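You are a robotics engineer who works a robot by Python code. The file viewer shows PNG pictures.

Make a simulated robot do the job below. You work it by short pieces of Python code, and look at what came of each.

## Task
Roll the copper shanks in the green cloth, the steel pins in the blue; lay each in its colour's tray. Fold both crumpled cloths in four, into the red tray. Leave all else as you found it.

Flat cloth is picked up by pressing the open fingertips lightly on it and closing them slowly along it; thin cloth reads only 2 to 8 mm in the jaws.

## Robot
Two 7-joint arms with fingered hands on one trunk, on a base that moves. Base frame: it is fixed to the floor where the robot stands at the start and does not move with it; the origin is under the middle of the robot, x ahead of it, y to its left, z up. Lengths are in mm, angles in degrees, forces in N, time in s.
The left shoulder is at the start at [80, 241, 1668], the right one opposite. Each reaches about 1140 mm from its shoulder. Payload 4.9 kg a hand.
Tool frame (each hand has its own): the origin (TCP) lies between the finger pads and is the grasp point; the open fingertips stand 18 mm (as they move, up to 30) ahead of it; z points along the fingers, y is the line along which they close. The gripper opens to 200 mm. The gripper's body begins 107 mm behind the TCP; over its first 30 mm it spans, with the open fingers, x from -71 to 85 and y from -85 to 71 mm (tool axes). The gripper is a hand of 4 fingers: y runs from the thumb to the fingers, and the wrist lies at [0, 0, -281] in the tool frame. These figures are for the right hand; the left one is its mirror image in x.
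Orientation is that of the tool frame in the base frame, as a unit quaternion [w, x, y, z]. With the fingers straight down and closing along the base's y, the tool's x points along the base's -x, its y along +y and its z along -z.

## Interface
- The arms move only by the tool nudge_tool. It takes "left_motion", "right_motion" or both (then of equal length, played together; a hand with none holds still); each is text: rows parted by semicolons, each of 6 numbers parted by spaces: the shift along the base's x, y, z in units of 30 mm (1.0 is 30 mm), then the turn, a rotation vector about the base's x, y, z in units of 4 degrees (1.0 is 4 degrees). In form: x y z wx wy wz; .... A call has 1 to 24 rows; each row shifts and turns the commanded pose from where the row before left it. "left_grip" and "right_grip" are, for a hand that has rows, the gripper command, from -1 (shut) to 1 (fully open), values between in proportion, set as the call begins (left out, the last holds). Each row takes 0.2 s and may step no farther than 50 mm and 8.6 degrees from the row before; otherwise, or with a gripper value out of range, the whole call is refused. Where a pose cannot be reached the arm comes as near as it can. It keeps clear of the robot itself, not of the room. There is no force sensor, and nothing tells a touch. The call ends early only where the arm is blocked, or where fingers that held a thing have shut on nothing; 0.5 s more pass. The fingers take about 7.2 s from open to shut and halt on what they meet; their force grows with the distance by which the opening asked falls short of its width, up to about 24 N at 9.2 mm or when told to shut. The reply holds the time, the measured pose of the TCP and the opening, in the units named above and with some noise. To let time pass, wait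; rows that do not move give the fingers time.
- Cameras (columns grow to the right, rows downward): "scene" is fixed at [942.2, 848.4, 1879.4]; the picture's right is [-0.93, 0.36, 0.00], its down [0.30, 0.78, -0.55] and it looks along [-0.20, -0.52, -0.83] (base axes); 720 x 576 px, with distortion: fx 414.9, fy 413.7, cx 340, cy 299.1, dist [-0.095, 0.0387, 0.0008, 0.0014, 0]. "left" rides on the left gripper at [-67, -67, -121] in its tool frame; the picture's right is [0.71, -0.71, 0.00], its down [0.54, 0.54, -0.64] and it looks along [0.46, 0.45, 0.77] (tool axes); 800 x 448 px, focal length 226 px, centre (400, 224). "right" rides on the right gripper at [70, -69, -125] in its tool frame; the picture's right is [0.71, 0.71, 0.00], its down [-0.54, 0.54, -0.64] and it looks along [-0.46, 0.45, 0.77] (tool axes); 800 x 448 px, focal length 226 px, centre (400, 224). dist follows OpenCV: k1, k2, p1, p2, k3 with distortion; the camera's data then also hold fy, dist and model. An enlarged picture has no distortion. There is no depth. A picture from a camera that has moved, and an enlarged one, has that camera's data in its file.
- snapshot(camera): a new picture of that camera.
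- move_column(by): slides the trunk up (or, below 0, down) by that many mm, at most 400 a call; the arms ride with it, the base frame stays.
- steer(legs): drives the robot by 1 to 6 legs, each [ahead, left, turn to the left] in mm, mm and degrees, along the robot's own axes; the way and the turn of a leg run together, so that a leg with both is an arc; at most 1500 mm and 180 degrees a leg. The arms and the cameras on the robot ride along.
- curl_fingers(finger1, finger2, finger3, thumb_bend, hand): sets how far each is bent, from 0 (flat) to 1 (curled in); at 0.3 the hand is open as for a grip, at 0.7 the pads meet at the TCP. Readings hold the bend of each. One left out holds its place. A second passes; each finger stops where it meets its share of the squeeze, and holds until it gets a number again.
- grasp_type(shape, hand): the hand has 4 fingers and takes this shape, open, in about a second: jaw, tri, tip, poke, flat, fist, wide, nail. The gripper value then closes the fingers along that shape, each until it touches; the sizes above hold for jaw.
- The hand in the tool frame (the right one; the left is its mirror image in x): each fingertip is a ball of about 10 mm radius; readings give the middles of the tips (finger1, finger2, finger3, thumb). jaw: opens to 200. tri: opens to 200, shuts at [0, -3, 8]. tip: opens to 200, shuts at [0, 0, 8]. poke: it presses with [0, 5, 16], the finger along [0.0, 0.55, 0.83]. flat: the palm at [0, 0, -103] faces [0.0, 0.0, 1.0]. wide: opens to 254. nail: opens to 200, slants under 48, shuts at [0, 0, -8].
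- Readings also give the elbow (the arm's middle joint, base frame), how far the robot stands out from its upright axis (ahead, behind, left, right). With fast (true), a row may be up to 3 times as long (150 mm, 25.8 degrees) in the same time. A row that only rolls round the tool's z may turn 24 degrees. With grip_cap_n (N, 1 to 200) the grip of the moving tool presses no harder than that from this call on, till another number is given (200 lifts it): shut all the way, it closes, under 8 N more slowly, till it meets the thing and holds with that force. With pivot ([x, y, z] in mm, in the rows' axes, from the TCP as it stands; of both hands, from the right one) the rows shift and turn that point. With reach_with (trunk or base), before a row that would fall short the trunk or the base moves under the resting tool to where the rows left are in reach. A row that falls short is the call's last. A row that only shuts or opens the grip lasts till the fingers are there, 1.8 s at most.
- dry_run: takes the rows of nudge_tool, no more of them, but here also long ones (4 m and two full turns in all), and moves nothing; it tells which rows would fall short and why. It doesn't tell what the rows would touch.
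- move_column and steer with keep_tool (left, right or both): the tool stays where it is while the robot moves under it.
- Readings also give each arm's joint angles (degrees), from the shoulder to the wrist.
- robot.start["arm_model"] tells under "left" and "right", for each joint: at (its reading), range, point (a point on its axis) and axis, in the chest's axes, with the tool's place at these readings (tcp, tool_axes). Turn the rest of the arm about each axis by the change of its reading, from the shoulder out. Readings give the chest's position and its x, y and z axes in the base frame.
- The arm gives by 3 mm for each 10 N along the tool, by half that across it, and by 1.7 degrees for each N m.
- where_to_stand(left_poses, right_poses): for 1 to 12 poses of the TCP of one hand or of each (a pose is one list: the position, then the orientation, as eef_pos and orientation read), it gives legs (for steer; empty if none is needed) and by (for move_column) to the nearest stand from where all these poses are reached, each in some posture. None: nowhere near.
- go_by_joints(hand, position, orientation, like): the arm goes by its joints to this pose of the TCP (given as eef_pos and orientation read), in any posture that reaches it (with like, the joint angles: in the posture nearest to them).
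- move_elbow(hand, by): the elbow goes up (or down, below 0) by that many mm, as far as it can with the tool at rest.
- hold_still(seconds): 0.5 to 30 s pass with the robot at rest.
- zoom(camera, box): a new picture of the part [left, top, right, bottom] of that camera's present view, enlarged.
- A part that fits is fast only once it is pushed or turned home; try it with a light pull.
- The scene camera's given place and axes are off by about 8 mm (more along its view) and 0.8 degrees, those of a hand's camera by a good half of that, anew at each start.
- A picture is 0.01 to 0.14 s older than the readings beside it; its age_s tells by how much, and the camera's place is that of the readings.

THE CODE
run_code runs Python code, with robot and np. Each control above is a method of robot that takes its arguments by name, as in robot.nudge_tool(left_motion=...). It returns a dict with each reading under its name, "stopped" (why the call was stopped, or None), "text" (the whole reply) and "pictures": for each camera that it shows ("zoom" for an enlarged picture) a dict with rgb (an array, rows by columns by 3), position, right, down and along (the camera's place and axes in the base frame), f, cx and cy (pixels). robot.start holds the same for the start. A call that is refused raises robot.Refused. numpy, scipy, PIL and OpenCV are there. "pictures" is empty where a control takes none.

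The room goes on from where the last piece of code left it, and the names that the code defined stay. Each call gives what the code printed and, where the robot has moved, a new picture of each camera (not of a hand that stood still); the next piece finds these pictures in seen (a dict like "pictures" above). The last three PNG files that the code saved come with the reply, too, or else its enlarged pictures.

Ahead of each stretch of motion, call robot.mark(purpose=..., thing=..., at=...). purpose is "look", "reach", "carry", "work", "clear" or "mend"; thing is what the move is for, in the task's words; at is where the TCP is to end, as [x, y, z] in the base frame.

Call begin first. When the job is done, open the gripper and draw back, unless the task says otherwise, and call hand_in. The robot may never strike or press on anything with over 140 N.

Request:
begin()

```text
The code runs in /workdir/runs/start0.
clock: 0.0
left_eef_pos: [618.8, 399.8, 1109.3]
left_orientation: [-0.001, 0.001, 1.0, 0.0]
left_grip_width: 199.9
left_shape: jaw
left_bend: [0.3, 0.3, 0.3, 0.3]
left_fingertips: [[-109.7, 0.0, 8.1], [-0.3, 110.4, 8.2], [109.8, 0.0, 7.9], [-0.4, -110.5, 8.2]]
left_joint angles: [11.1, 16.7, 7.0, 98.9, -2.1, -115.4, 71.3]
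left_elbow: [244.0, 278.0, 1252.0]
right_eef_pos: [615.5, -619.6, 1059.2]
right_orientation: [0.0, -0.001, 1.0, 0.001]
right_grip_width: 199.9
right_shape: jaw
right_bend: [0.3, 0.3, 0.3, 0.3]
right_fingertips: [[109.0, 0.1, 8.0], [0.2, 109.2, 7.8], [-109.3, 0.4, 7.9], [0.0, -110.3, 7.6]]
right_joint angles: [72.5, 40.6, -65.0, 76.3, 36.4, -94.8, -100.4]
right_elbow: [207.0, -520.0, 1340.0]
trunk travel left (down, up): [-686.0, 154.0]
robot x, y, heading: [0.1, 1.1, -0.2]
stands out: [740.0, 300.0, 520.0, 740.0]
chest position: [6.3, -2.0, 1668.3]
chest axes: [[1.0, 0.0, -0.0037], [0.0, 1.0, 0.0012], [0.0037, -0.0012, 1.0]]
at 0 s; pictures: scene, right, left
```

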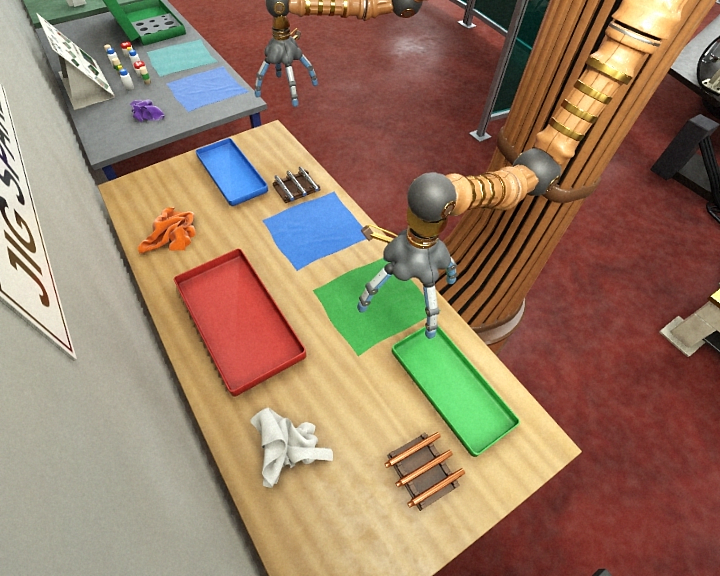

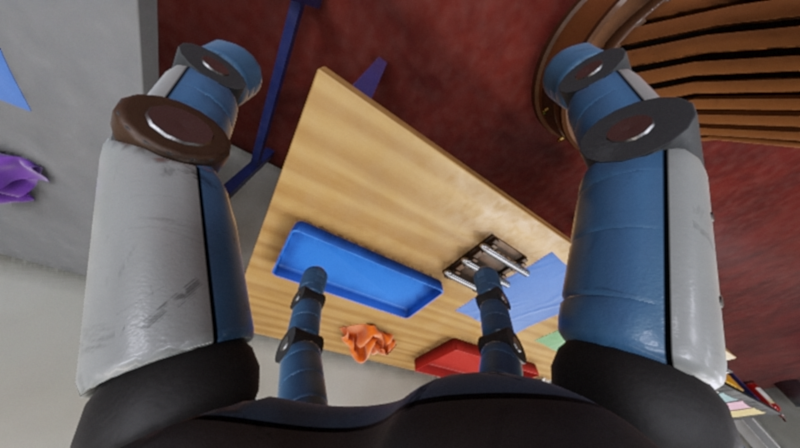

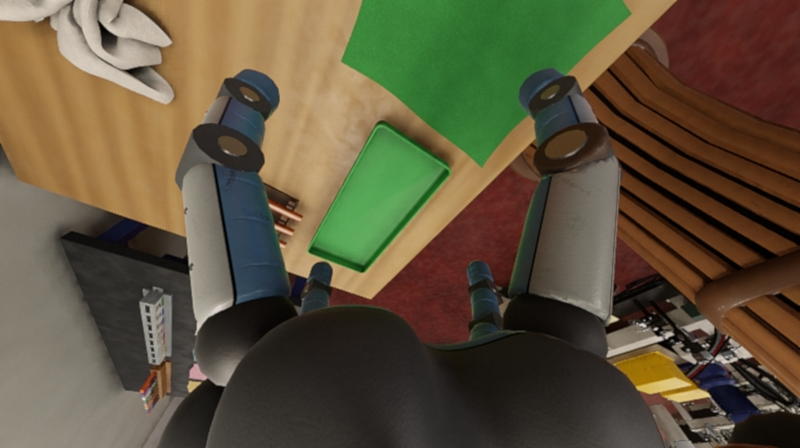

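```python
import os, json
print(robot.start.keys())
print(robot.start['arm_model'])
for k,v in robot.start['pictures'].items():
    print(k, {a:(b if a!='rgb' else b.shape) for a,b in v.items()})
from PIL import Image
Z={}
for n,b in dict(a=[170,110,390,286], b=[300,240,540,432], c=[360,400,490,520]).items():
    r=robot.zoom(camera='scene',box=b)
    p=r['pictures']['zoom']; Z[n]=p
    print({a:(b if a!='rgb' else b.shape) for a,b in p.items()})
    Image.fromarray(p['rgb']).save(f'z_{n}.png')
print(os.listdir('.'))
```

```text
dict_keys(['stopped', 'text', 'clock', 'left_eef_pos', 'left_orientation', 'left_grip_width', 'left_shape', 'left_bend', 'left_fingertips', 'left_joint angles', 'left_elbow', 'right_eef_pos', 'right_orientation', 'right_grip_width', 'right_shape', 'right_bend', 'right_fingertips', 'right_joint angles', 'right_elbow', 'trunk travel left (down, up)', 'robot x, y, heading', 'stands out', 'chest position', 'chest axes', 'pictures', 'arm_model'])
{'left': {'at': [11.06, 16.7, 6.97, 98.87, -2.07, -115.41, 71.3], 'range': [[-107.0, 107.0], [-66.0, 124.0], [-147.0, 147.0], [2.0, 147.0], [-164.0, 164.0], [-115.0, 115.0], [-172.0, 172.0]], 'point': [[73.3, 243.1, 110.4], [73.7, 242.9, 0.1], [112.1, 250.2, -128.2], [239.1, 279.6, -415.8], [369.4, 322.0, -396.0], [609.0, 403.4, -274.6], [609.4, 403.2, -344.6]], 'axis': [[-0.0037, 0.0012, 1.0], [0.1919, -0.9814, 0.0019], [-0.2856, -0.054, 0.9568], [0.3044, -0.9518, 0.0372], [-0.8538, -0.29, -0.4324], [0.3195, -0.9476, 0.0047], [-0.005, 0.0032, 1.0]], 'slides': [False, False, False, False, False, False, False], 'tcp': [610.4, 402.5, -555.3], 'tool_axes': [[-1.0, 0.0012, -0.005], [0.0013, 1.0, -0.0032], [0.005, -0.0032, -1.0]]}, 'right': {'at': [72.49, 40.62, -65.02, 76.26, 36.43, -94.76, -100.42], 'range': [[-107.0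, 107.0], [-66.0, 124.0], [-147.0, 147.0], [2.0, 147.0], [-164.0, 164.0], [-115.0, 115.0], [-172.0, 172.0]], 'point': [[73.3, -238.8, 111.0], [73.7, -238.9, 0.7], [100.4, -322.4, -100.9], [202.4, -518.3, -326.5], [330.3, -566.7, -347.8], [605.3, -617.1, -322.3], [605.8, -617.1, -392.3]], 'axis': [[0.0037, -0.0012, -1.0], [-0.9537, -0.3009, -0.0032], [0.1987, -0.6218, -0.7576], [-0.1979, -0.7825, 0.5903], [0.9796, -0.1793, 0.0907], [-0.18, -0.9837, -0.0013], [0.0079, -0.0001, -1.0]], 'slides': [False, False, False, False, False, False, False], 'tcp': [607.5, -617.1, -603.0], 'tool_axes': [[-1.0, -0.001, -0.0079], [-0.001, 1.0, -0.0001], [0.0079, -0.0001, -1.0]]}}
scene {'position': array([ 942.2,  848.4, 1879.4]), 'right': array([-0.9339,  0.3576,  0.    ]), 'down': array([ 0.2982,  0.7788, -0.5519]), 'along': array([-0.1974, -0.5154, -0.8339]), 'f': 414.9, 'cx': 340.0, 'cy': 299.1, 'fy': 413.7, 'dist': array([-0.095 ,  0.0387,  0.0008,  0.0014,  0.    ]), 'model': 'radial', 'age_s': 0.067, 'rgb': (576, 720, 3)}
right {'position': array([ 547. , -689.6, 1184.2]), 'right': array([-7.081e-01,  7.061e-01,  1.000e-04]), 'down': array([0.5399, 0.5412, 0.6446]), 'along': array([ 0.4551,  0.4565, -0.7645]), 'f': 225.8, 'cx': 400.0, 'cy': 224.0, 'age_s': 0.078, 'rgb': (448, 800, 3)}
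left {'position': array([ 685.2,  332.4, 1229.9]), 'right': array([-0.7078, -0.7064,  0.0019]), 'down': array([-0.5401,  0.5428,  0.6431]), 'along': array([-0.4554,  0.4543, -0.7658]), 'f': 225.8, 'cx': 400.0, 'cy': 224.0, 'age_s': 0.073, 'rgb': (448, 800, 3)}
{'position': array([ 942.2,  848.4, 1879.4]), 'right': array([-0.9339,  0.3576,  0.    ]), 'down': array([ 0.2982,  0.7788, -0.5519]), 'along': array([-0.1974, -0.5154, -0.8339]), 'f': 1309.8, 'cx': 557.7, 'cy': 620.0, 'age_s': 0.067, 'rgb': (579, 720, 3)}
{'position': array([ 942.2,  848.4, 1879.4]), 'right': array([-0.9339,  0.3576,  0.    ]), 'down': array([ 0.2982,  0.7788, -0.5519]), 'along': array([-0.1974, -0.5154, -0.8339]), 'f': 1215.4, 'cx': 118.4, 'cy': 177.7, 'age_s': 0.067, 'rgb': (579, 720, 3)}
{'position': array([ 942.2,  848.4, 1879.4]), 'right': array([-0.9339,  0.3576,  0.    ]), 'down': array([ 0.2982,  0.7788, -0.5519]), 'along': array([-0.1974, -0.5154, -0.8339]), 'f': 1888.1, 'cx': -37.9, 'cy': -462.7, 'age_s': 0.067, 'rgb': (579, 720, 3)}
['now.json', '.link', 'z_a.png', '.new', '.mark', 'z_b.png', '.shown', 'z_c.png', 'printed.txt', 'pics']
at 0 s; pictures: z_a.png, z_b.png, z_c.png
```

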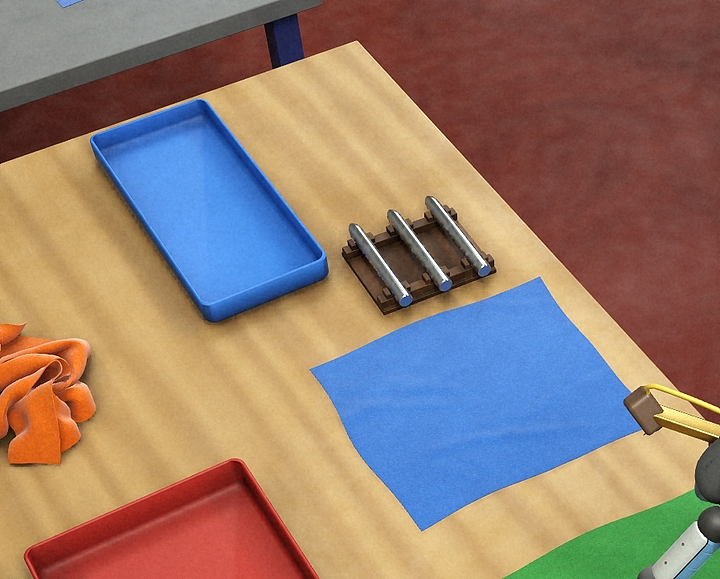

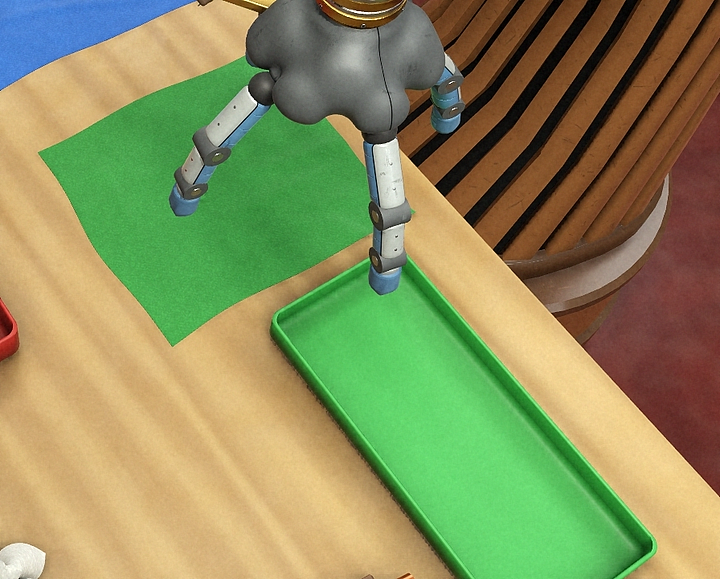

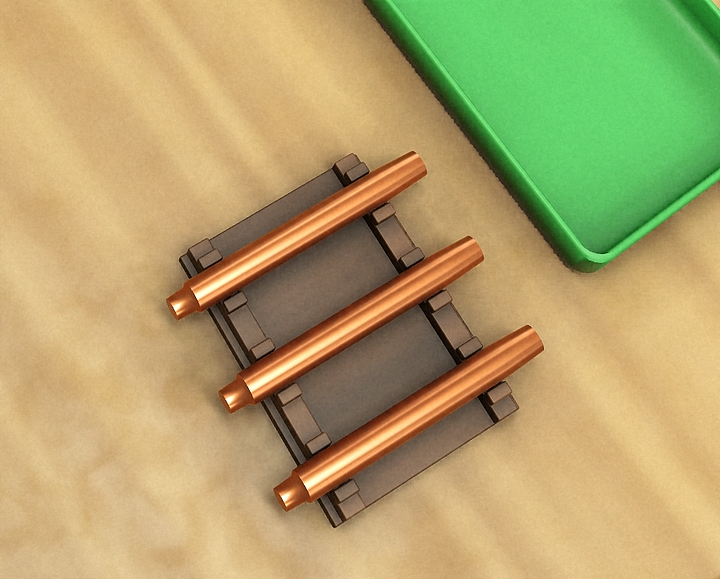

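```python
for n,b in dict(d=[120,190,220,270], e=[230,395,350,495], f=[160,235,330,405]).items():
    r=robot.zoom(camera='scene',box=b)
    p=r['pictures']['zoom']; Z[n]=p
    Image.fromarray(p['rgb']).save(f'z_{n}.png')
print(robot.start['text'])
print([m for m in dir(robot) if not m.startswith('_')])
```

```text
clock: 0.0
left_eef_pos: [618.8, 399.8, 1109.3]
left_orientation: [-0.001, 0.001, 1.0, 0.0]
left_grip_width: 199.9
left_shape: jaw
left_bend: [0.3, 0.3, 0.3, 0.3]
left_fingertips: [[-109.7, 0.0, 8.1], [-0.3, 110.4, 8.2], [109.8, 0.0, 7.9], [-0.4, -110.5, 8.2]]
left_joint angles: [11.1, 16.7, 7.0, 98.9, -2.1, -115.4, 71.3]
left_elbow: [244.0, 278.0, 1252.0]
right_eef_pos: [615.5, -619.6, 1059.2]
right_orientation: [0.0, -0.001, 1.0, 0.001]
right_grip_width: 199.9
right_shape: jaw
right_bend: [0.3, 0.3, 0.3, 0.3]
right_fingertips: [[109.0, 0.1, 8.0], [0.2, 109.2, 7.8], [-109.3, 0.4, 7.9], [0.0, -110.3, 7.6]]
right_joint angles: [72.5, 40.6, -65.0, 76.3, 36.4, -94.8, -100.4]
right_elbow: [207.0, -520.0, 1340.0]
trunk travel left (down, up): [-686.0, 154.0]
robot x, y, heading: [0.1, 1.1, -0.2]
stands out: [740.0, 300.0, 520.0, 740.0]
chest position: [6.3, -2.0, 1668.3]
chest axes: [[1.0, 0.0, -0.0037], [0.0, 1.0, 0.0012], [0.0037, -0.0012, 1.0]]
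['Refused', 'start']
at 0 s; pictures: z_d.png, z_e.png, z_f.png
```

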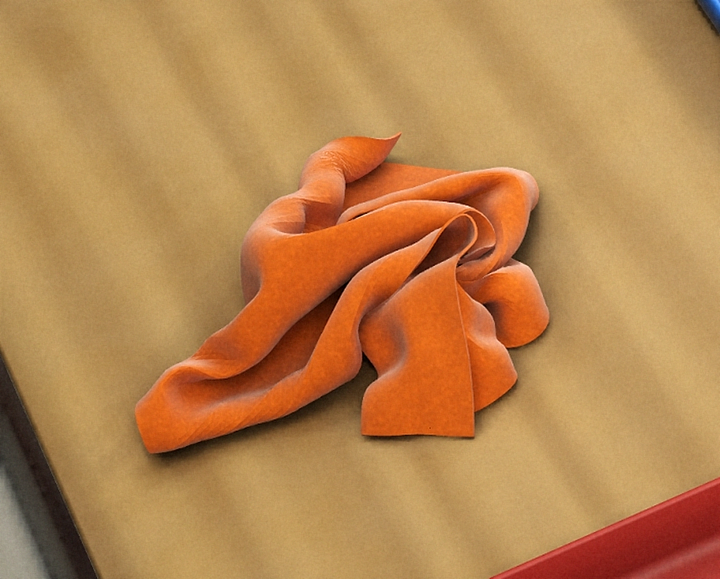

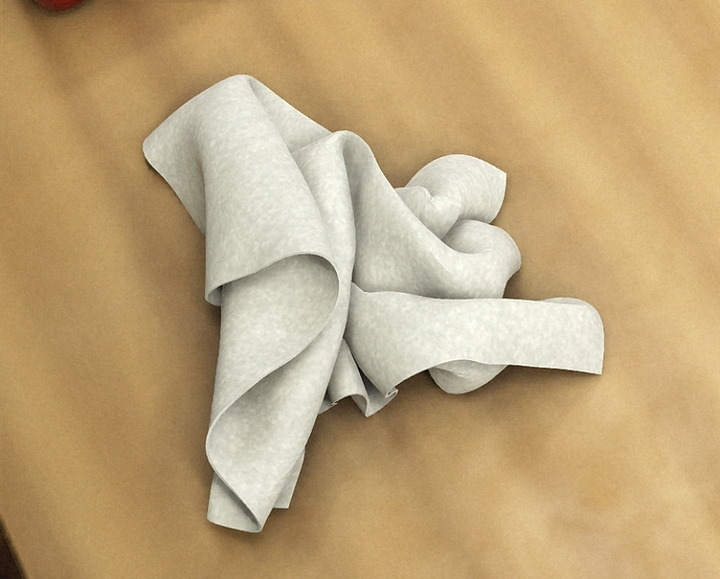

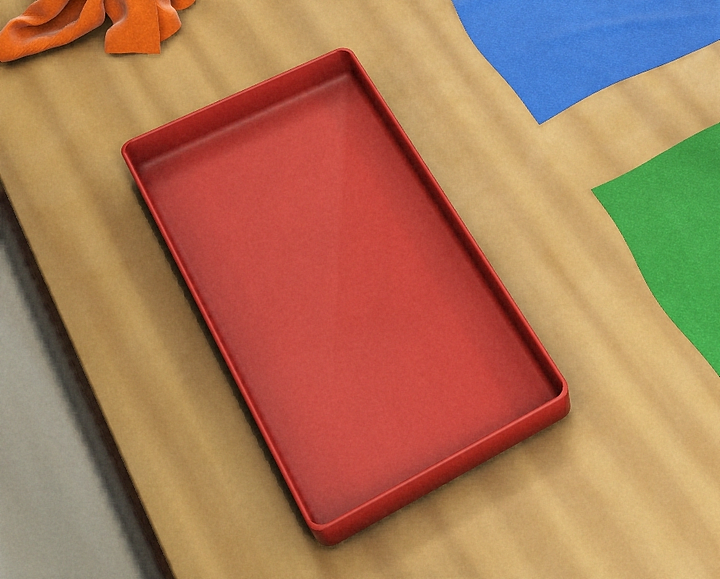

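```python
import cv2
from scipy.spatial.transform import Rotation as Rot
def ray(p,u,v):
    if 'dist' in p and p['dist'] is not None and np.any(p['dist']):
        K=np.array([[p['f'],0,p['cx']],[0,p.get('fy',p['f']),p['cy']],[0,0,1]])
        x,y=cv2.undistortPointsIter(np.array([[[u,v]]],float),K,np.array(p['dist'],float),None,None,(3,50,1e-9)).ravel()
    else:
        x=(u-p['cx'])/p['f']; y=(v-p['cy'])/p.get('fy',p['f'])
    d=x*np.array(p['right'])+y*np.array(p['down'])+np.array(p['along'])
    return np.array(p['position'],float), d/np.linalg.norm(d)
def onz(p,u,v,z):
    o,d=ray(p,u,v); return o+d*(z-o[2])/d[2]
def proj(p,X):
    X=np.atleast_2d(np.array(X,float))-p['position']
    x=X@p['right']/(X@p['along']); y=X@p['down']/(X@p['along'])
    if 'dist' in p and p['dist'] is not None and np.any(p['dist']):
        k1,k2,p1,p2,k3=p['dist']; r2=x*x+y*y; s=1+k1*r2+k2*r2**2+k3*r2**3
        x,y=x*s+2*p1*x*y+p2*(r2+2*x*x), y*s+p1*(r2+2*y*y)+2*p2*x*y
    return np.stack([p['cx']+p['f']*x, p['cy']+p.get('fy',p['f'])*y],1)
def tri(*obs):
    A=np.zeros((3,3));b=np.zeros(3);R=[]
    for p,u,v in obs:
        o,d=ray(p,u,v);M=np.eye(3)-np.outer(d,d);A+=M;b+=M@o;R.append((o,M))
    X=np.linalg.solve(A,b)
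    return X.round(1),[round(float(np.linalg.norm(M@(X-o))),1) for o,M in R]
def save(p,n): Image.fromarray(p['rgb'] if isinstance(p,dict) else p).save(n+'.png')
def zoom(cam,box,n=None):
    p=robot.zoom(camera=cam,box=list(map(int,box)))['pictures']['zoom']
    if n: save(p,n); Z[n]=p
    return p
S0=robot.start['pictures']['scene'];L0=robot.start['pictures']['left'];R0=robot.start['pictures']['right']
print('green corner far-left', tri((Z['b'],172,346),(L0,342,62)))
print('green corner near-left', tri((Z['b'],414,213),(L0,482,166)))
print('table corner near-left', tri((S0,581,452),(L0,370,299)))
print('table corner near-right', tri((Z['a'],358,41),(R0,322,66)))
print('blue near right', tri((Z['a'],540,277),(R0,553,252)))
print('white tip', tri((Z['e'],602,373),(L0,170,103)))
zoom('left',[240,90,520,320],'l1');zoom('right',[250,200,600,400],'r1');zoom('left',[0,0,220,130],'l2')
```

```text
green corner far-left (array([720.1, 407.6, 855. ]), [0.1, 0.1])
green corner near-left (array([440.7, 355.8, 843. ]), [5.1, 5.1])
table corner near-left (array([302.1, 846.8, 840.2]), [1.2, 1.2])
table corner near-right (array([ 625.7, -730.8,  863.7]), [6.5, 6.5])
blue near right (array([ 561.1, -218.1,  864. ]), [5.9, 5.9])
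white tip (array([879.6, 638.7, 843.1]), [1.6, 1.6])
at 0 s; pictures: l1.png, r1.png, l2.png
```

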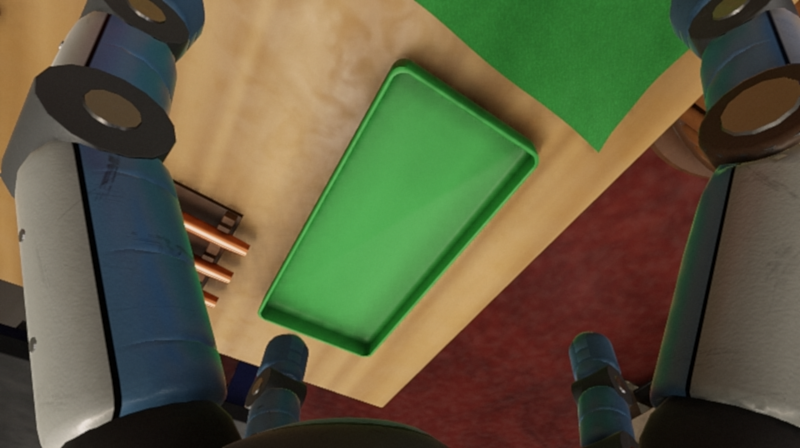

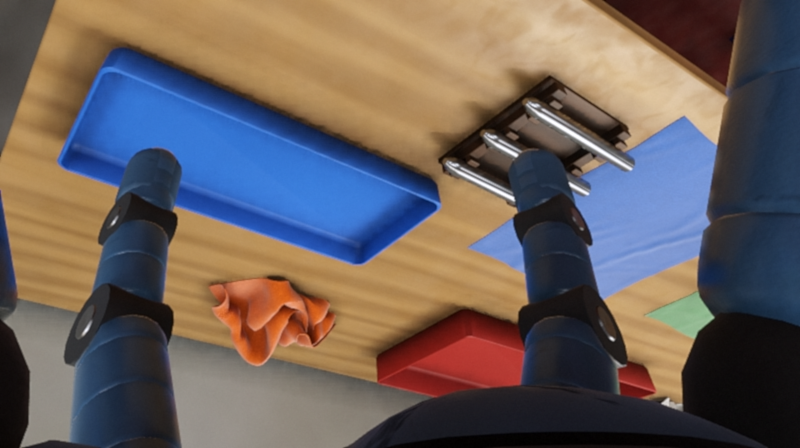

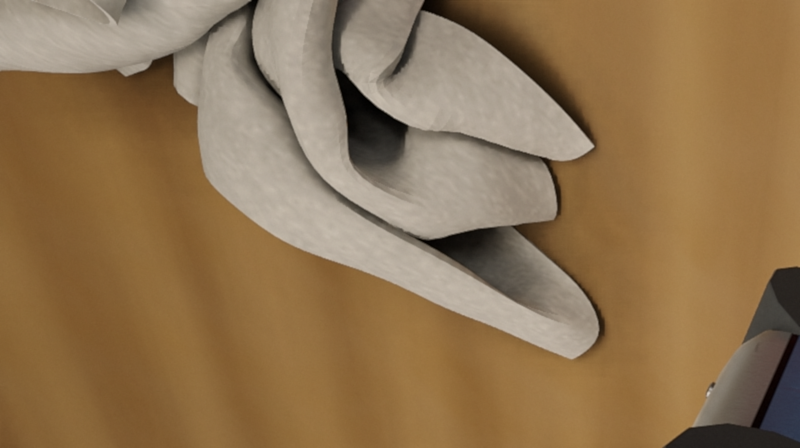

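```python
def topview(p,z,x0,x1,y0,y1,s=1.0,grid=50,name=None):
    # image: up = +x, left = +y
    H=int((x1-x0)*s);W=int((y1-y0)*s)
    yy,xx=np.meshgrid(y1-(np.arange(W)+.5)/s, x1-(np.arange(H)+.5)/s)
    P=np.stack([xx.ravel(),yy.ravel(),np.full(xx.size,z)],1)
    uv=proj(p,P).astype(np.float32)
    bad=((P-p['position'])@p['along'])<1
    uv[bad]=-10
    im=cv2.remap(p['rgb'],uv[:,0].reshape(H,W),uv[:,1].reshape(H,W),cv2.INTER_CUBIC)
    if grid:
        ov=im.copy()
        for x in range(int(np.ceil(x0/grid))*grid,int(x1)+1,grid):
            r=int((x1-x)*s);cv2.line(ov,(0,r),(W,r),(255,255,255),1)
        for y in range(int(np.ceil(y0/grid))*grid,int(y1)+1,grid):
            c=int((y1-y)*s);cv2.line(ov,(c,0),(c,H),(255,255,255),1)
        im=cv2.addWeighted(im,.75,ov,.25,0)
        for x in range(int(np.ceil(x0/grid))*grid,int(x1)+1,grid):
            cv2.putText(im,str(x),(2,int((x1-x)*s)-2),0,.4,(255,255,0),1,cv2.LINE_AA)
        for y in range(int(np.ceil(y0/grid))*grid,int(y1)+1,grid):
            cv2.putText(im,str(y),(int((y1-y)*s)+2,12),0,.4,(255,255,0),1,cv2.LINE_AA)
    if name: save(im,name)
    return im
topview(S0,850,200,1300,-900,950,0.8,100,'top')
zoom('scene',[345,230,475,345],'hl');zoom('scene',[235,20,340,115],'hr')
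```

```text
at 0 s; pictures: top.png, hl.png, hr.png
```

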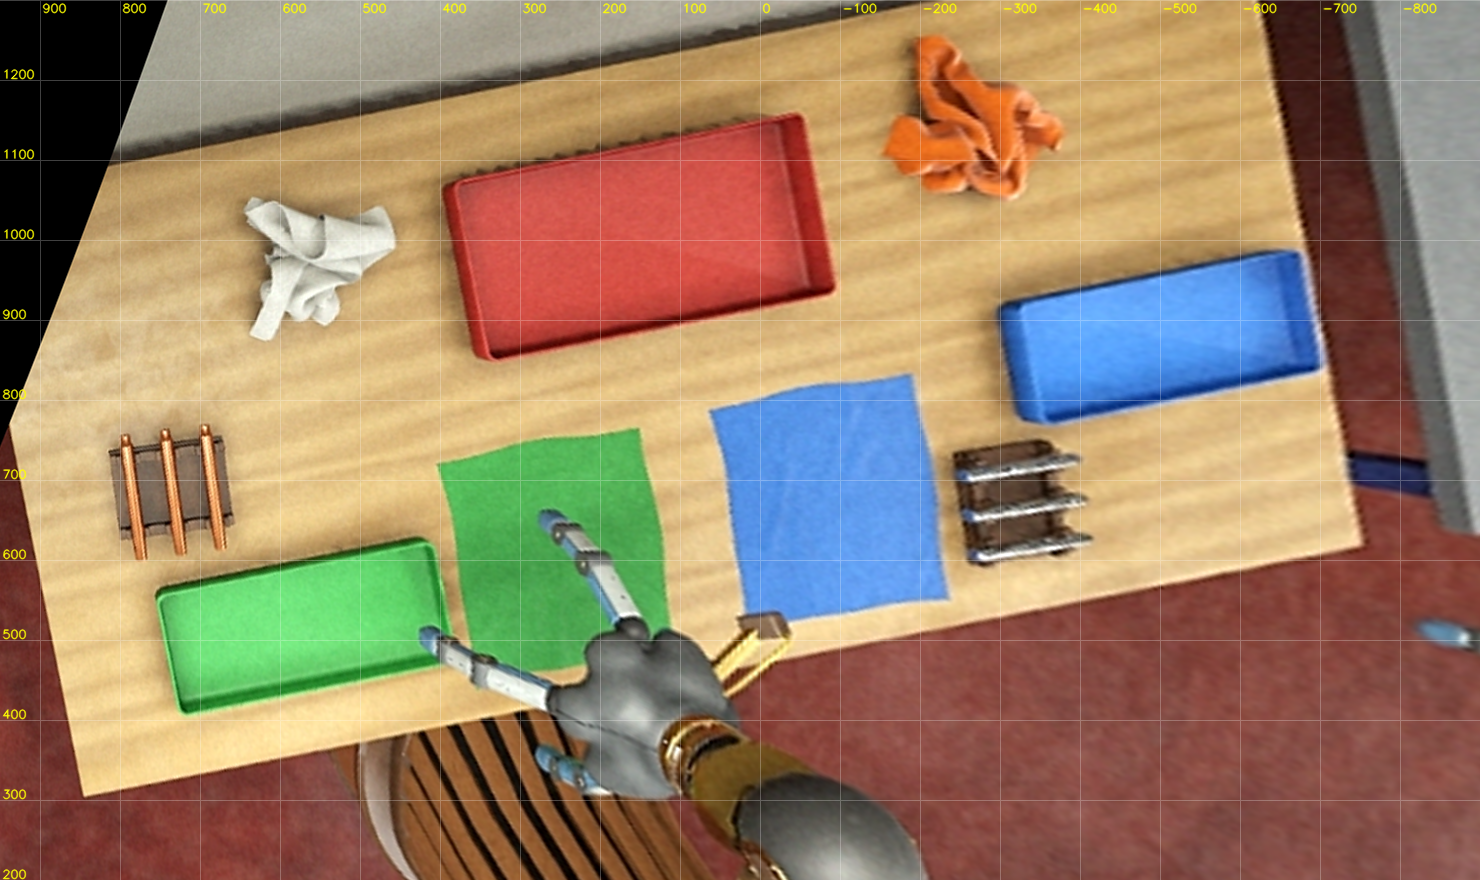

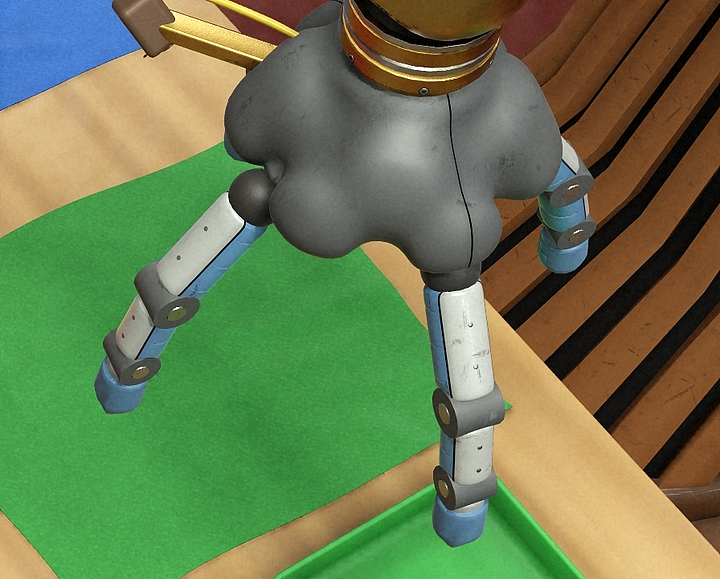

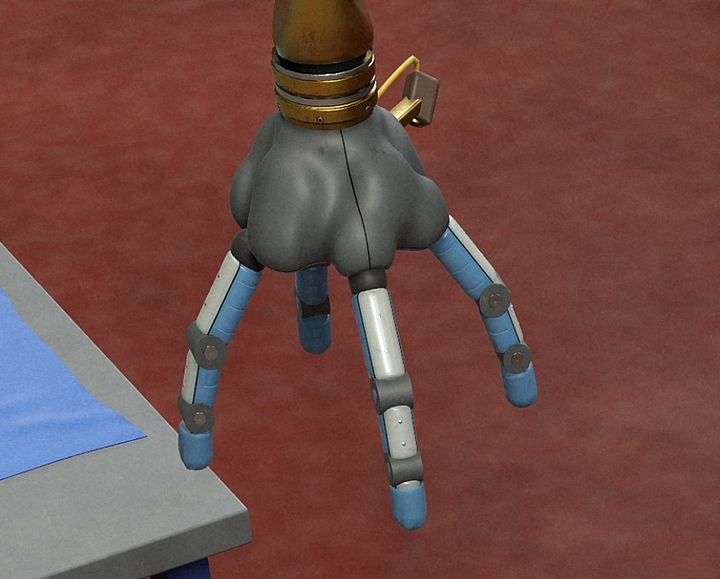

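```python
from scipy.optimize import least_squares
def q2R(q): return Rot.from_quat([q[1],q[2],q[3],q[0]]).as_matrix()
def R2q(R):
    x,y,z,w=Rot.from_matrix(R).as_quat(); return [w,x,y,z]
def camname(p):
    if np.linalg.norm(np.array(p['position'])-S0['position'])<1: return 'scene'
    return p.get('cam')
CAL={'scene':np.zeros(6),'left':np.zeros(6),'right':np.zeros(6)}
def corr(p,c):
    # c: translation(mm) and rotvec(deg) in the camera frame
    A=np.stack([p['right'],p['down'],p['along']],1)
    u,_,vt=np.linalg.svd(A);A=u@vt
    B=A@Rot.from_rotvec(np.radians(c[3:])).as_matrix()
    q=dict(p);q['position']=np.array(p['position'])+A@c[:3];q['right'],q['down'],q['along']=B.T
    return q
st=robot.start
def tips(r,h):
    return np.array(r[h+'_eef_pos'])+np.array(r[h+'_fingertips'])@q2R(r[h+'_orientation']).T
tl=tips(st,'left');tr=tips(st,'right');print(tl,tr)
KN=[('scene',Z['hl'],120,392,tl[0],4),('scene',Z['hl'],460,522,tl[1],4),('scene',Z['hl'],563,254,tl[2],4),
    ('scene',Z['hr'],196,453,tr[2],4),('scene',Z['hr'],408,512,tr[1],4),('scene',Z['hr'],521,390,tr[0],4),('scene',Z['hr'],315,339,tr[3],4)]
PT={ 'gfl':([('scene',Z['b'],172,346,1.5),('left',L0,342,62,1)],1),
 'gnl':([('scene',Z['hl'],512,406,2),('left',Z['l1'],599,152,1.5)],1),
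 'tnl':([('scene',S0,581,452,1),('left',Z['l1'],383,406,1.5)],0),
 'tnr':([('scene',Z['a'],358,41,1.5),('right',R0,322,66,1)],0),
 'bnr':([('scene',Z['a'],540,277,1.5),('right',Z['r1'],685,116,1.5)],1),
 'bfr':([('scene',Z['a'],310,370,1.5),('right',Z['r1'],470,246,1.5)],1),
 'gfr':([('scene',Z['b'],38,153,1.5),('right',Z['r1'],645,315,1.5)],1),
 'wt':([('scene',Z['e'],602,374,2),('left',Z['l2'],573,359,2)],None),
}
def BA(verbose=True):
    global ZT
    names=list(PT)
    x0=np.concatenate([np.zeros(18),[850]]+[onz(PT[n][0][0][1],*PT[n][0][0][2:4],850) for n in names])
    idx={'scene':0,'left':6,'right':12}
    def f(x):
        r=[]
        for c,i in idx.items():
            s=1 if c=='scene' else .55
            r+=list(x[i:i+3]/(np.array([5,5,8])*s))+list(x[i+3:i+6]/(.5*s))
        for c,p,u,v,X,s in KN:
            r+=list((proj(corr(p,x[idx[c]:idx[c]+6]),X)[0]-[u,v])/s)
        for k,n in enumerate(names):
            X=x[19+3*k:22+3*k]
            for c,p,u,v,s in PT[n][0]:
                r+=list((proj(corr(p,x[idx[c]:idx[c]+6]),X)[0]-[u,v])/s)
            if PT[n][1] is not None: r.append((X[2]-x[18]-PT[n][1])/.7)
        return np.array(r)
    s=least_squares(f,x0)
    for c,i in idx.items(): CAL[c]=s.x[i:i+6]
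    ZT=s.x[18]
    cov=np.linalg.inv(s.jac.T@s.jac)
    if verbose:
        print({k:v.round(2) for k,v in CAL.items()},'ZT',ZT,np.sqrt(cov[18,18]),'cost',s.cost,'maxres',np.abs(s.fun).max())
        for k,n in enumerate(names): print(n,s.x[19+3*k:22+3*k].round(1))
    return s
s=BA();print(s.fun.round(1))
```

```text
[[ 728.48336123  399.58061664 1100.98061664]
 [ 619.30439839  510.1991956  1101.0991956 ]
 [ 508.98463923  400.01961536 1101.61961536]
 [ 618.96259887  289.2994374  1101.0994374 ]] [[ 506.500002   -619.702      1051.199998  ]
 [ 615.08158524 -510.38523683 1051.61841476]
 [ 724.7989656  -618.96560207 1051.3010344 ]
 [ 615.72058436 -729.88435883 1051.37941564]]
{'scene': array([-4.52, -1.02, 14.25,  0.08, -0.35, -0.5 ]), 'left': array([ 2.600e-01, -1.100e+00, -1.377e+01,  1.000e-02, -7.000e-02,
        1.000e-01]), 'right': array([-2.21, -0.02,  4.43,  0.19, -0.12, -0.3 ])} ZT 858.7934237154034 2.38376285542044 cost 14.023604926073528 maxres 3.1288649878044246
gfl [728.  401.2 859.8]
gnl [453.3 350.7 859.9]
tnl [318.6 827.2 858.6]
tnr [ 637.1 -735.   858.6]
bnr [ 569.9 -227.1  859.9]
bfr [ 846.  -177.3  859.9]
gfr [776.7 155.1 859.9]
wt [885.7 632.3 859.8]
[-0.9 -0.2  1.8  0.2 -0.7 -1.   0.1 -0.4 -3.1  0.  -0.3  0.4 -0.8 -0.
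  1.   0.7 -0.4 -1.1 -0.  -0.2 -0.7  0.  -0.4 -0.7  0.1  0.4  0.1 -0.5
 -0.8  0.2 -0.3 -0.   0.8  0.  -0.3 -0.6 -0.  -0.1  0.8  0.8 -0.1  0.2
  0.  -0.8 -0.8  0.7 -0.3  0.9 -0.6 -0.4  0.4 -0.3 -0.2  0.2  0.1 -0.2
  0.1  0.1  0.1 -0.2 -0.1  0.1 -0.1  0.1  0.1 -0.4  0.2 -0.  -0.   0.
  0. ]
at 0 s; pictures: none, as the robot has not moved
```

```python
a=zoom('left',[300,20,420,150],'l3');b=zoom('scene',[335,310,425,382],'s3');c=zoom('scene',[455,395,595,475],'s4')
```

```text
at 0 s; pictures: l3.png, s3.png, s4.png
```

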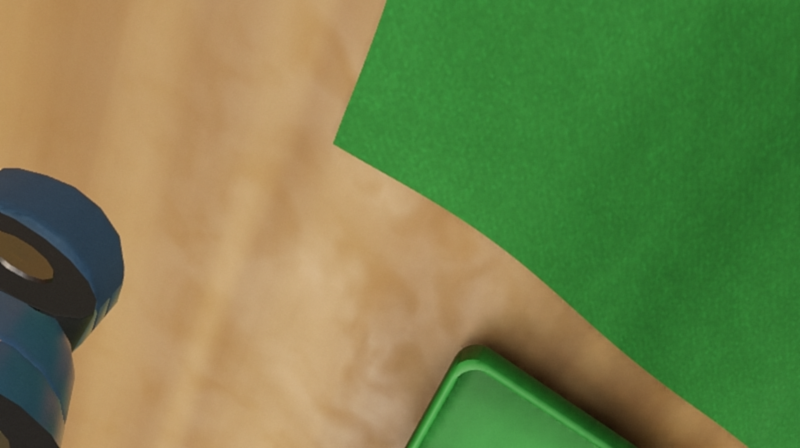

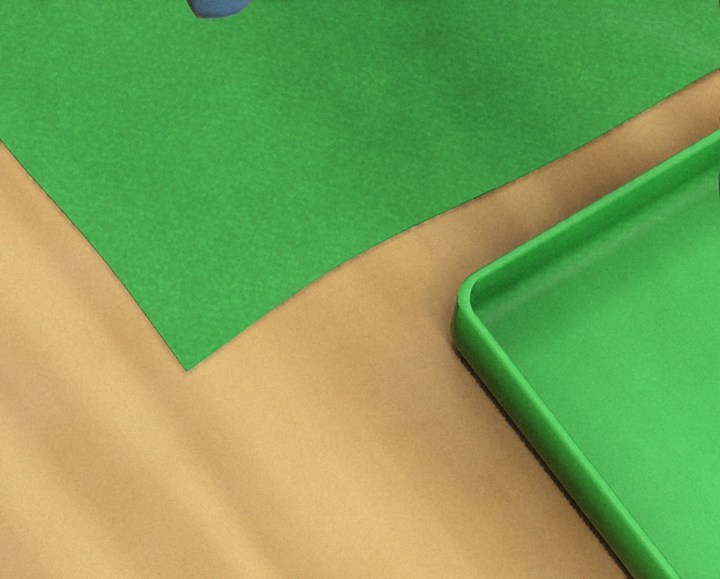

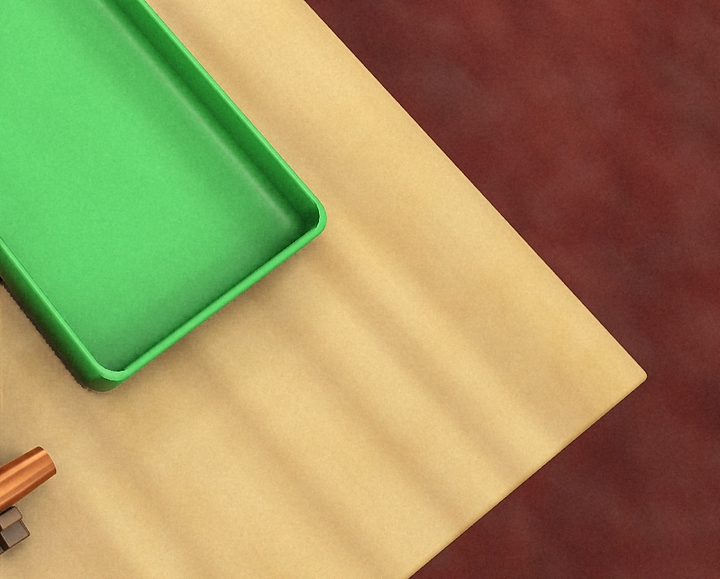

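```python
a=zoom('scene',[255,150,335,214],'s5');b=zoom('right',[430,220,570,310],'r2');c=zoom('left',[250,170,390,310],'l4')
```

```text
at 0 s; pictures: s5.png, r2.png, l4.png
```

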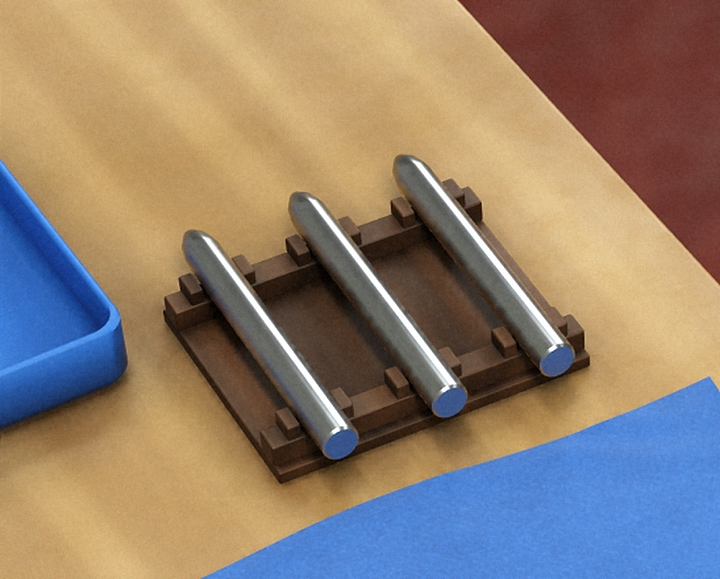

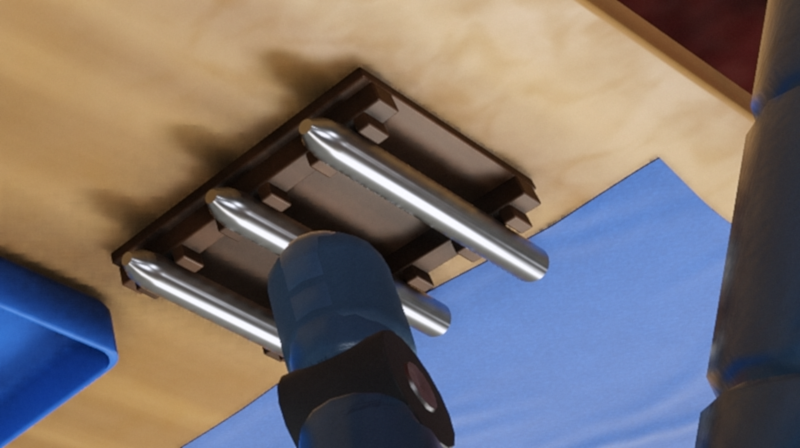

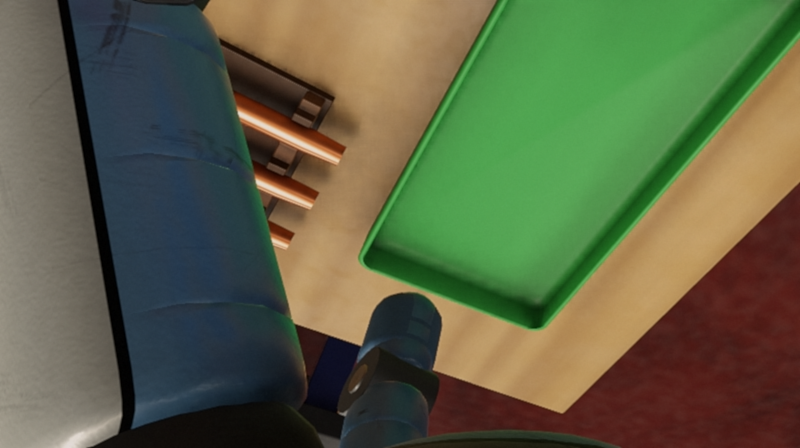

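```python
print('L tips in L0',proj(L0,tl).round(1)); print('R tips in R0',proj(R0,tr).round(1))
print('L l4',proj(Z['l4'],tl).round(1),'r2',proj(Z['r2'],tr).round(1))
PT['gfl']=([('scene',Z['s3'],187,371,2),('left',Z['l3'],333,144,1.5)],1)
PT['tnl']=([('scene',Z['s4'],648,377,2),('left',Z['l4'],563,413,2)],-1)
PT['bnr']=([('scene',Z['s5'],711,376,2),('right',Z['r2'],659,158,2)],1)
PT['c1n']=([('scene',Z['c'],421,163,2),('left',Z['l4'],342,155,2)],None)
PT['c2n']=([('scene',Z['c'],478,248,2),('left',Z['l4'],315,201,2)],None)
PT['c3n']=([('scene',Z['c'],538,337,2),('left',Z['l4'],290,241,2)],None)
PT['p1l']=([('scene',Z['s5'],557,360,2),('right',Z['r2'],537,266,4)],None)
PT['p2l']=([('scene',Z['s5'],449,401,2),('right',Z['r2'],440,322,4)],None)
PT['p1r']=([('scene',Z['s5'],402,161,4),('right',Z['r2'],306,127,3)],None)
PT['p2r']=([('scene',Z['s5'],298,198,4),('right',Z['r2'],212,197,3)],None)
PT['p3r']=([('scene',Z['s5'],191,236,4),('right',Z['r2'],127,259,3)],None)
PT['gt1']=([('scene',Z['s4'],323,221,3),('left',Z['l4'],538,326,3)],None)
PT['gt2']=([('scene',Z['s4'],113,377,3),('left',Z['l4'],364,261,3)],None)
PT['gt3']=([('scene',Z['s3'],463,290,4),('left',Z['l3'],468,363,4)],None)
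s=BA();print(s.fun.round(1))
```

```text
L tips in L0 [[238.5  80.1]
 [314.6 277.1]
 [482.8 277.3]
 [559.4  78.3]]
R tips in R0 [[553.   87.2]
 [482.6 274.9]
 [320.1 275. ]
 [247.8  85.2]]
L l4 [[ 139.4 -287.7]
 [ 382.8  342.8]
 [ 920.9  343.3]
 [1165.9 -293.2]] r2 [[ 663.5 -660.9]
 [ 313.2  273.3]
 [-495.7  274. ]
 [-855.1 -670.6]]
{'scene': array([-4.98, -0.08, 14.81,  0.12, -0.32, -0.53]), 'left': array([ 1.470e+00, -3.700e-01, -1.422e+01,  5.000e-02, -7.000e-02,
        1.000e-02]), 'right': array([-1.29, -0.38,  4.29,  0.18, -0.1 , -0.28])} ZT 859.4013985806946 2.2246894333318177 cost 16.716506450068525 maxres 3.2319056470756564
gfl [728.4 402.  860.4]
gnl [453.1 350.3 860.5]
tnl [316.9 828.5 858.2]
tnr [ 636.4 -734.4  859.2]
bnr [ 569.1 -227.8  860.6]
bfr [ 845.6 -176.7  860.4]
gfr [776.4 155.6 860.5]
wt [885.3 632.4 860.2]
c1n [629.2 668.4 881.4]
c2n [622.4 715.8 882.2]
c3n [615.7 763.  882.7]
p1l [ 631.6 -232.   885.1]
p2l [ 679.2 -224.1  885.3]
p1r [ 654.5 -370.4  884.1]
p2r [ 701.9 -362.6  884.5]
p3r [ 749.5 -355.1  884.6]
gt1 [434.1 713.3 883.1]
gt2 [569.9 741.7 884.7]
gt3 [638.8 418.8 889.8]
[-1.  -0.   1.9  0.2 -0.6 -1.1  0.5 -0.1 -3.2  0.2 -0.3  0.  -0.5 -0.1
  1.   0.6 -0.4 -1.   0.  -0.3 -0.6 -0.  -0.3 -0.7  0.1  0.4  0.2 -0.5
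 -0.7  0.3 -0.2  0.   0.7  0.1 -0.1 -0.5  0.1 -0.   0.4  0.4 -0.   0.1
  0.3 -0.5 -1.   0.  -0.2  1.4 -0.7 -0.6  0.6 -0.3 -0.4  0.3  0.3 -0.4
  0.3  0.3  0.  -0.4  0.2 -0.   0.1  0.1 -0.2 -0.2  0.1  0.3  0.1 -0.1
 -0.3 -0.4  0.2  0.3  0.4 -0.3  0.1  0.2  0.3 -0.5  0.2  0.5  0.6  0.4
 -0.1 -0.8  0.3  0.2 -0.  -0.5  0.2 -0.6  0.   0.3 -0.2 -0.7 -0.   0.4
 -0.2 -0.7 -0.1  0.5 -0.2  0.  -0.  -0.  -0.  -0.   0.   0.   0.1 -0.2
  0.   0.1  0.2]
at 0 s; pictures: none, as the robot has not moved
```

```python
def mont(ims,cols,name):
    h=max(i.shape[0] for i in ims);w=max(i.shape[1] for i in ims)
    rows=(len(ims)+cols-1)//cols
    M=np.zeros((rows*h,cols*w,3),np.uint8)
    for k,i in enumerate(ims): M[(k//cols)*h:(k//cols)*h+i.shape[0],(k%cols)*w:(k%cols)*w+i.shape[1]]=i
    save(M,name)
def drawballs(p,Xs,r=10,col=(255,0,0)):
    im=p['rgb'].copy()
    for X in Xs:
        d=X-p['position'];D=np.linalg.norm(d);d/=D
        a=np.cross(d,[0.3,0.5,0.8]);a/=np.linalg.norm(a);b=np.cross(d,a)
        t=np.linspace(0,2*np.pi,60)
        rr=r*D/np.sqrt(D*D-r*r)
        uv=proj(p,X+rr*(np.outer(np.cos(t),a)+np.outer(np.sin(t),b)))
        cv2.polylines(im,[(uv*16).astype(np.int32)],True,col,1,cv2.LINE_AA,4)
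    return im
for cam,T in (('left',tl),('right',tr)):
    ims=[]
    for k,b in enumerate([[180,25,340,115],[500,25,660,115],[240,235,400,325],[400,235,560,325]]):
        p=zoom(cam,b);Z[f'{cam}_t{k}']=p
        ims.append(drawballs(corr(p,CAL[cam]),T))
    mont(ims,2,'tips_'+cam)
```

```text
at 0 s; pictures: tips_left.png, tips_right.png
```

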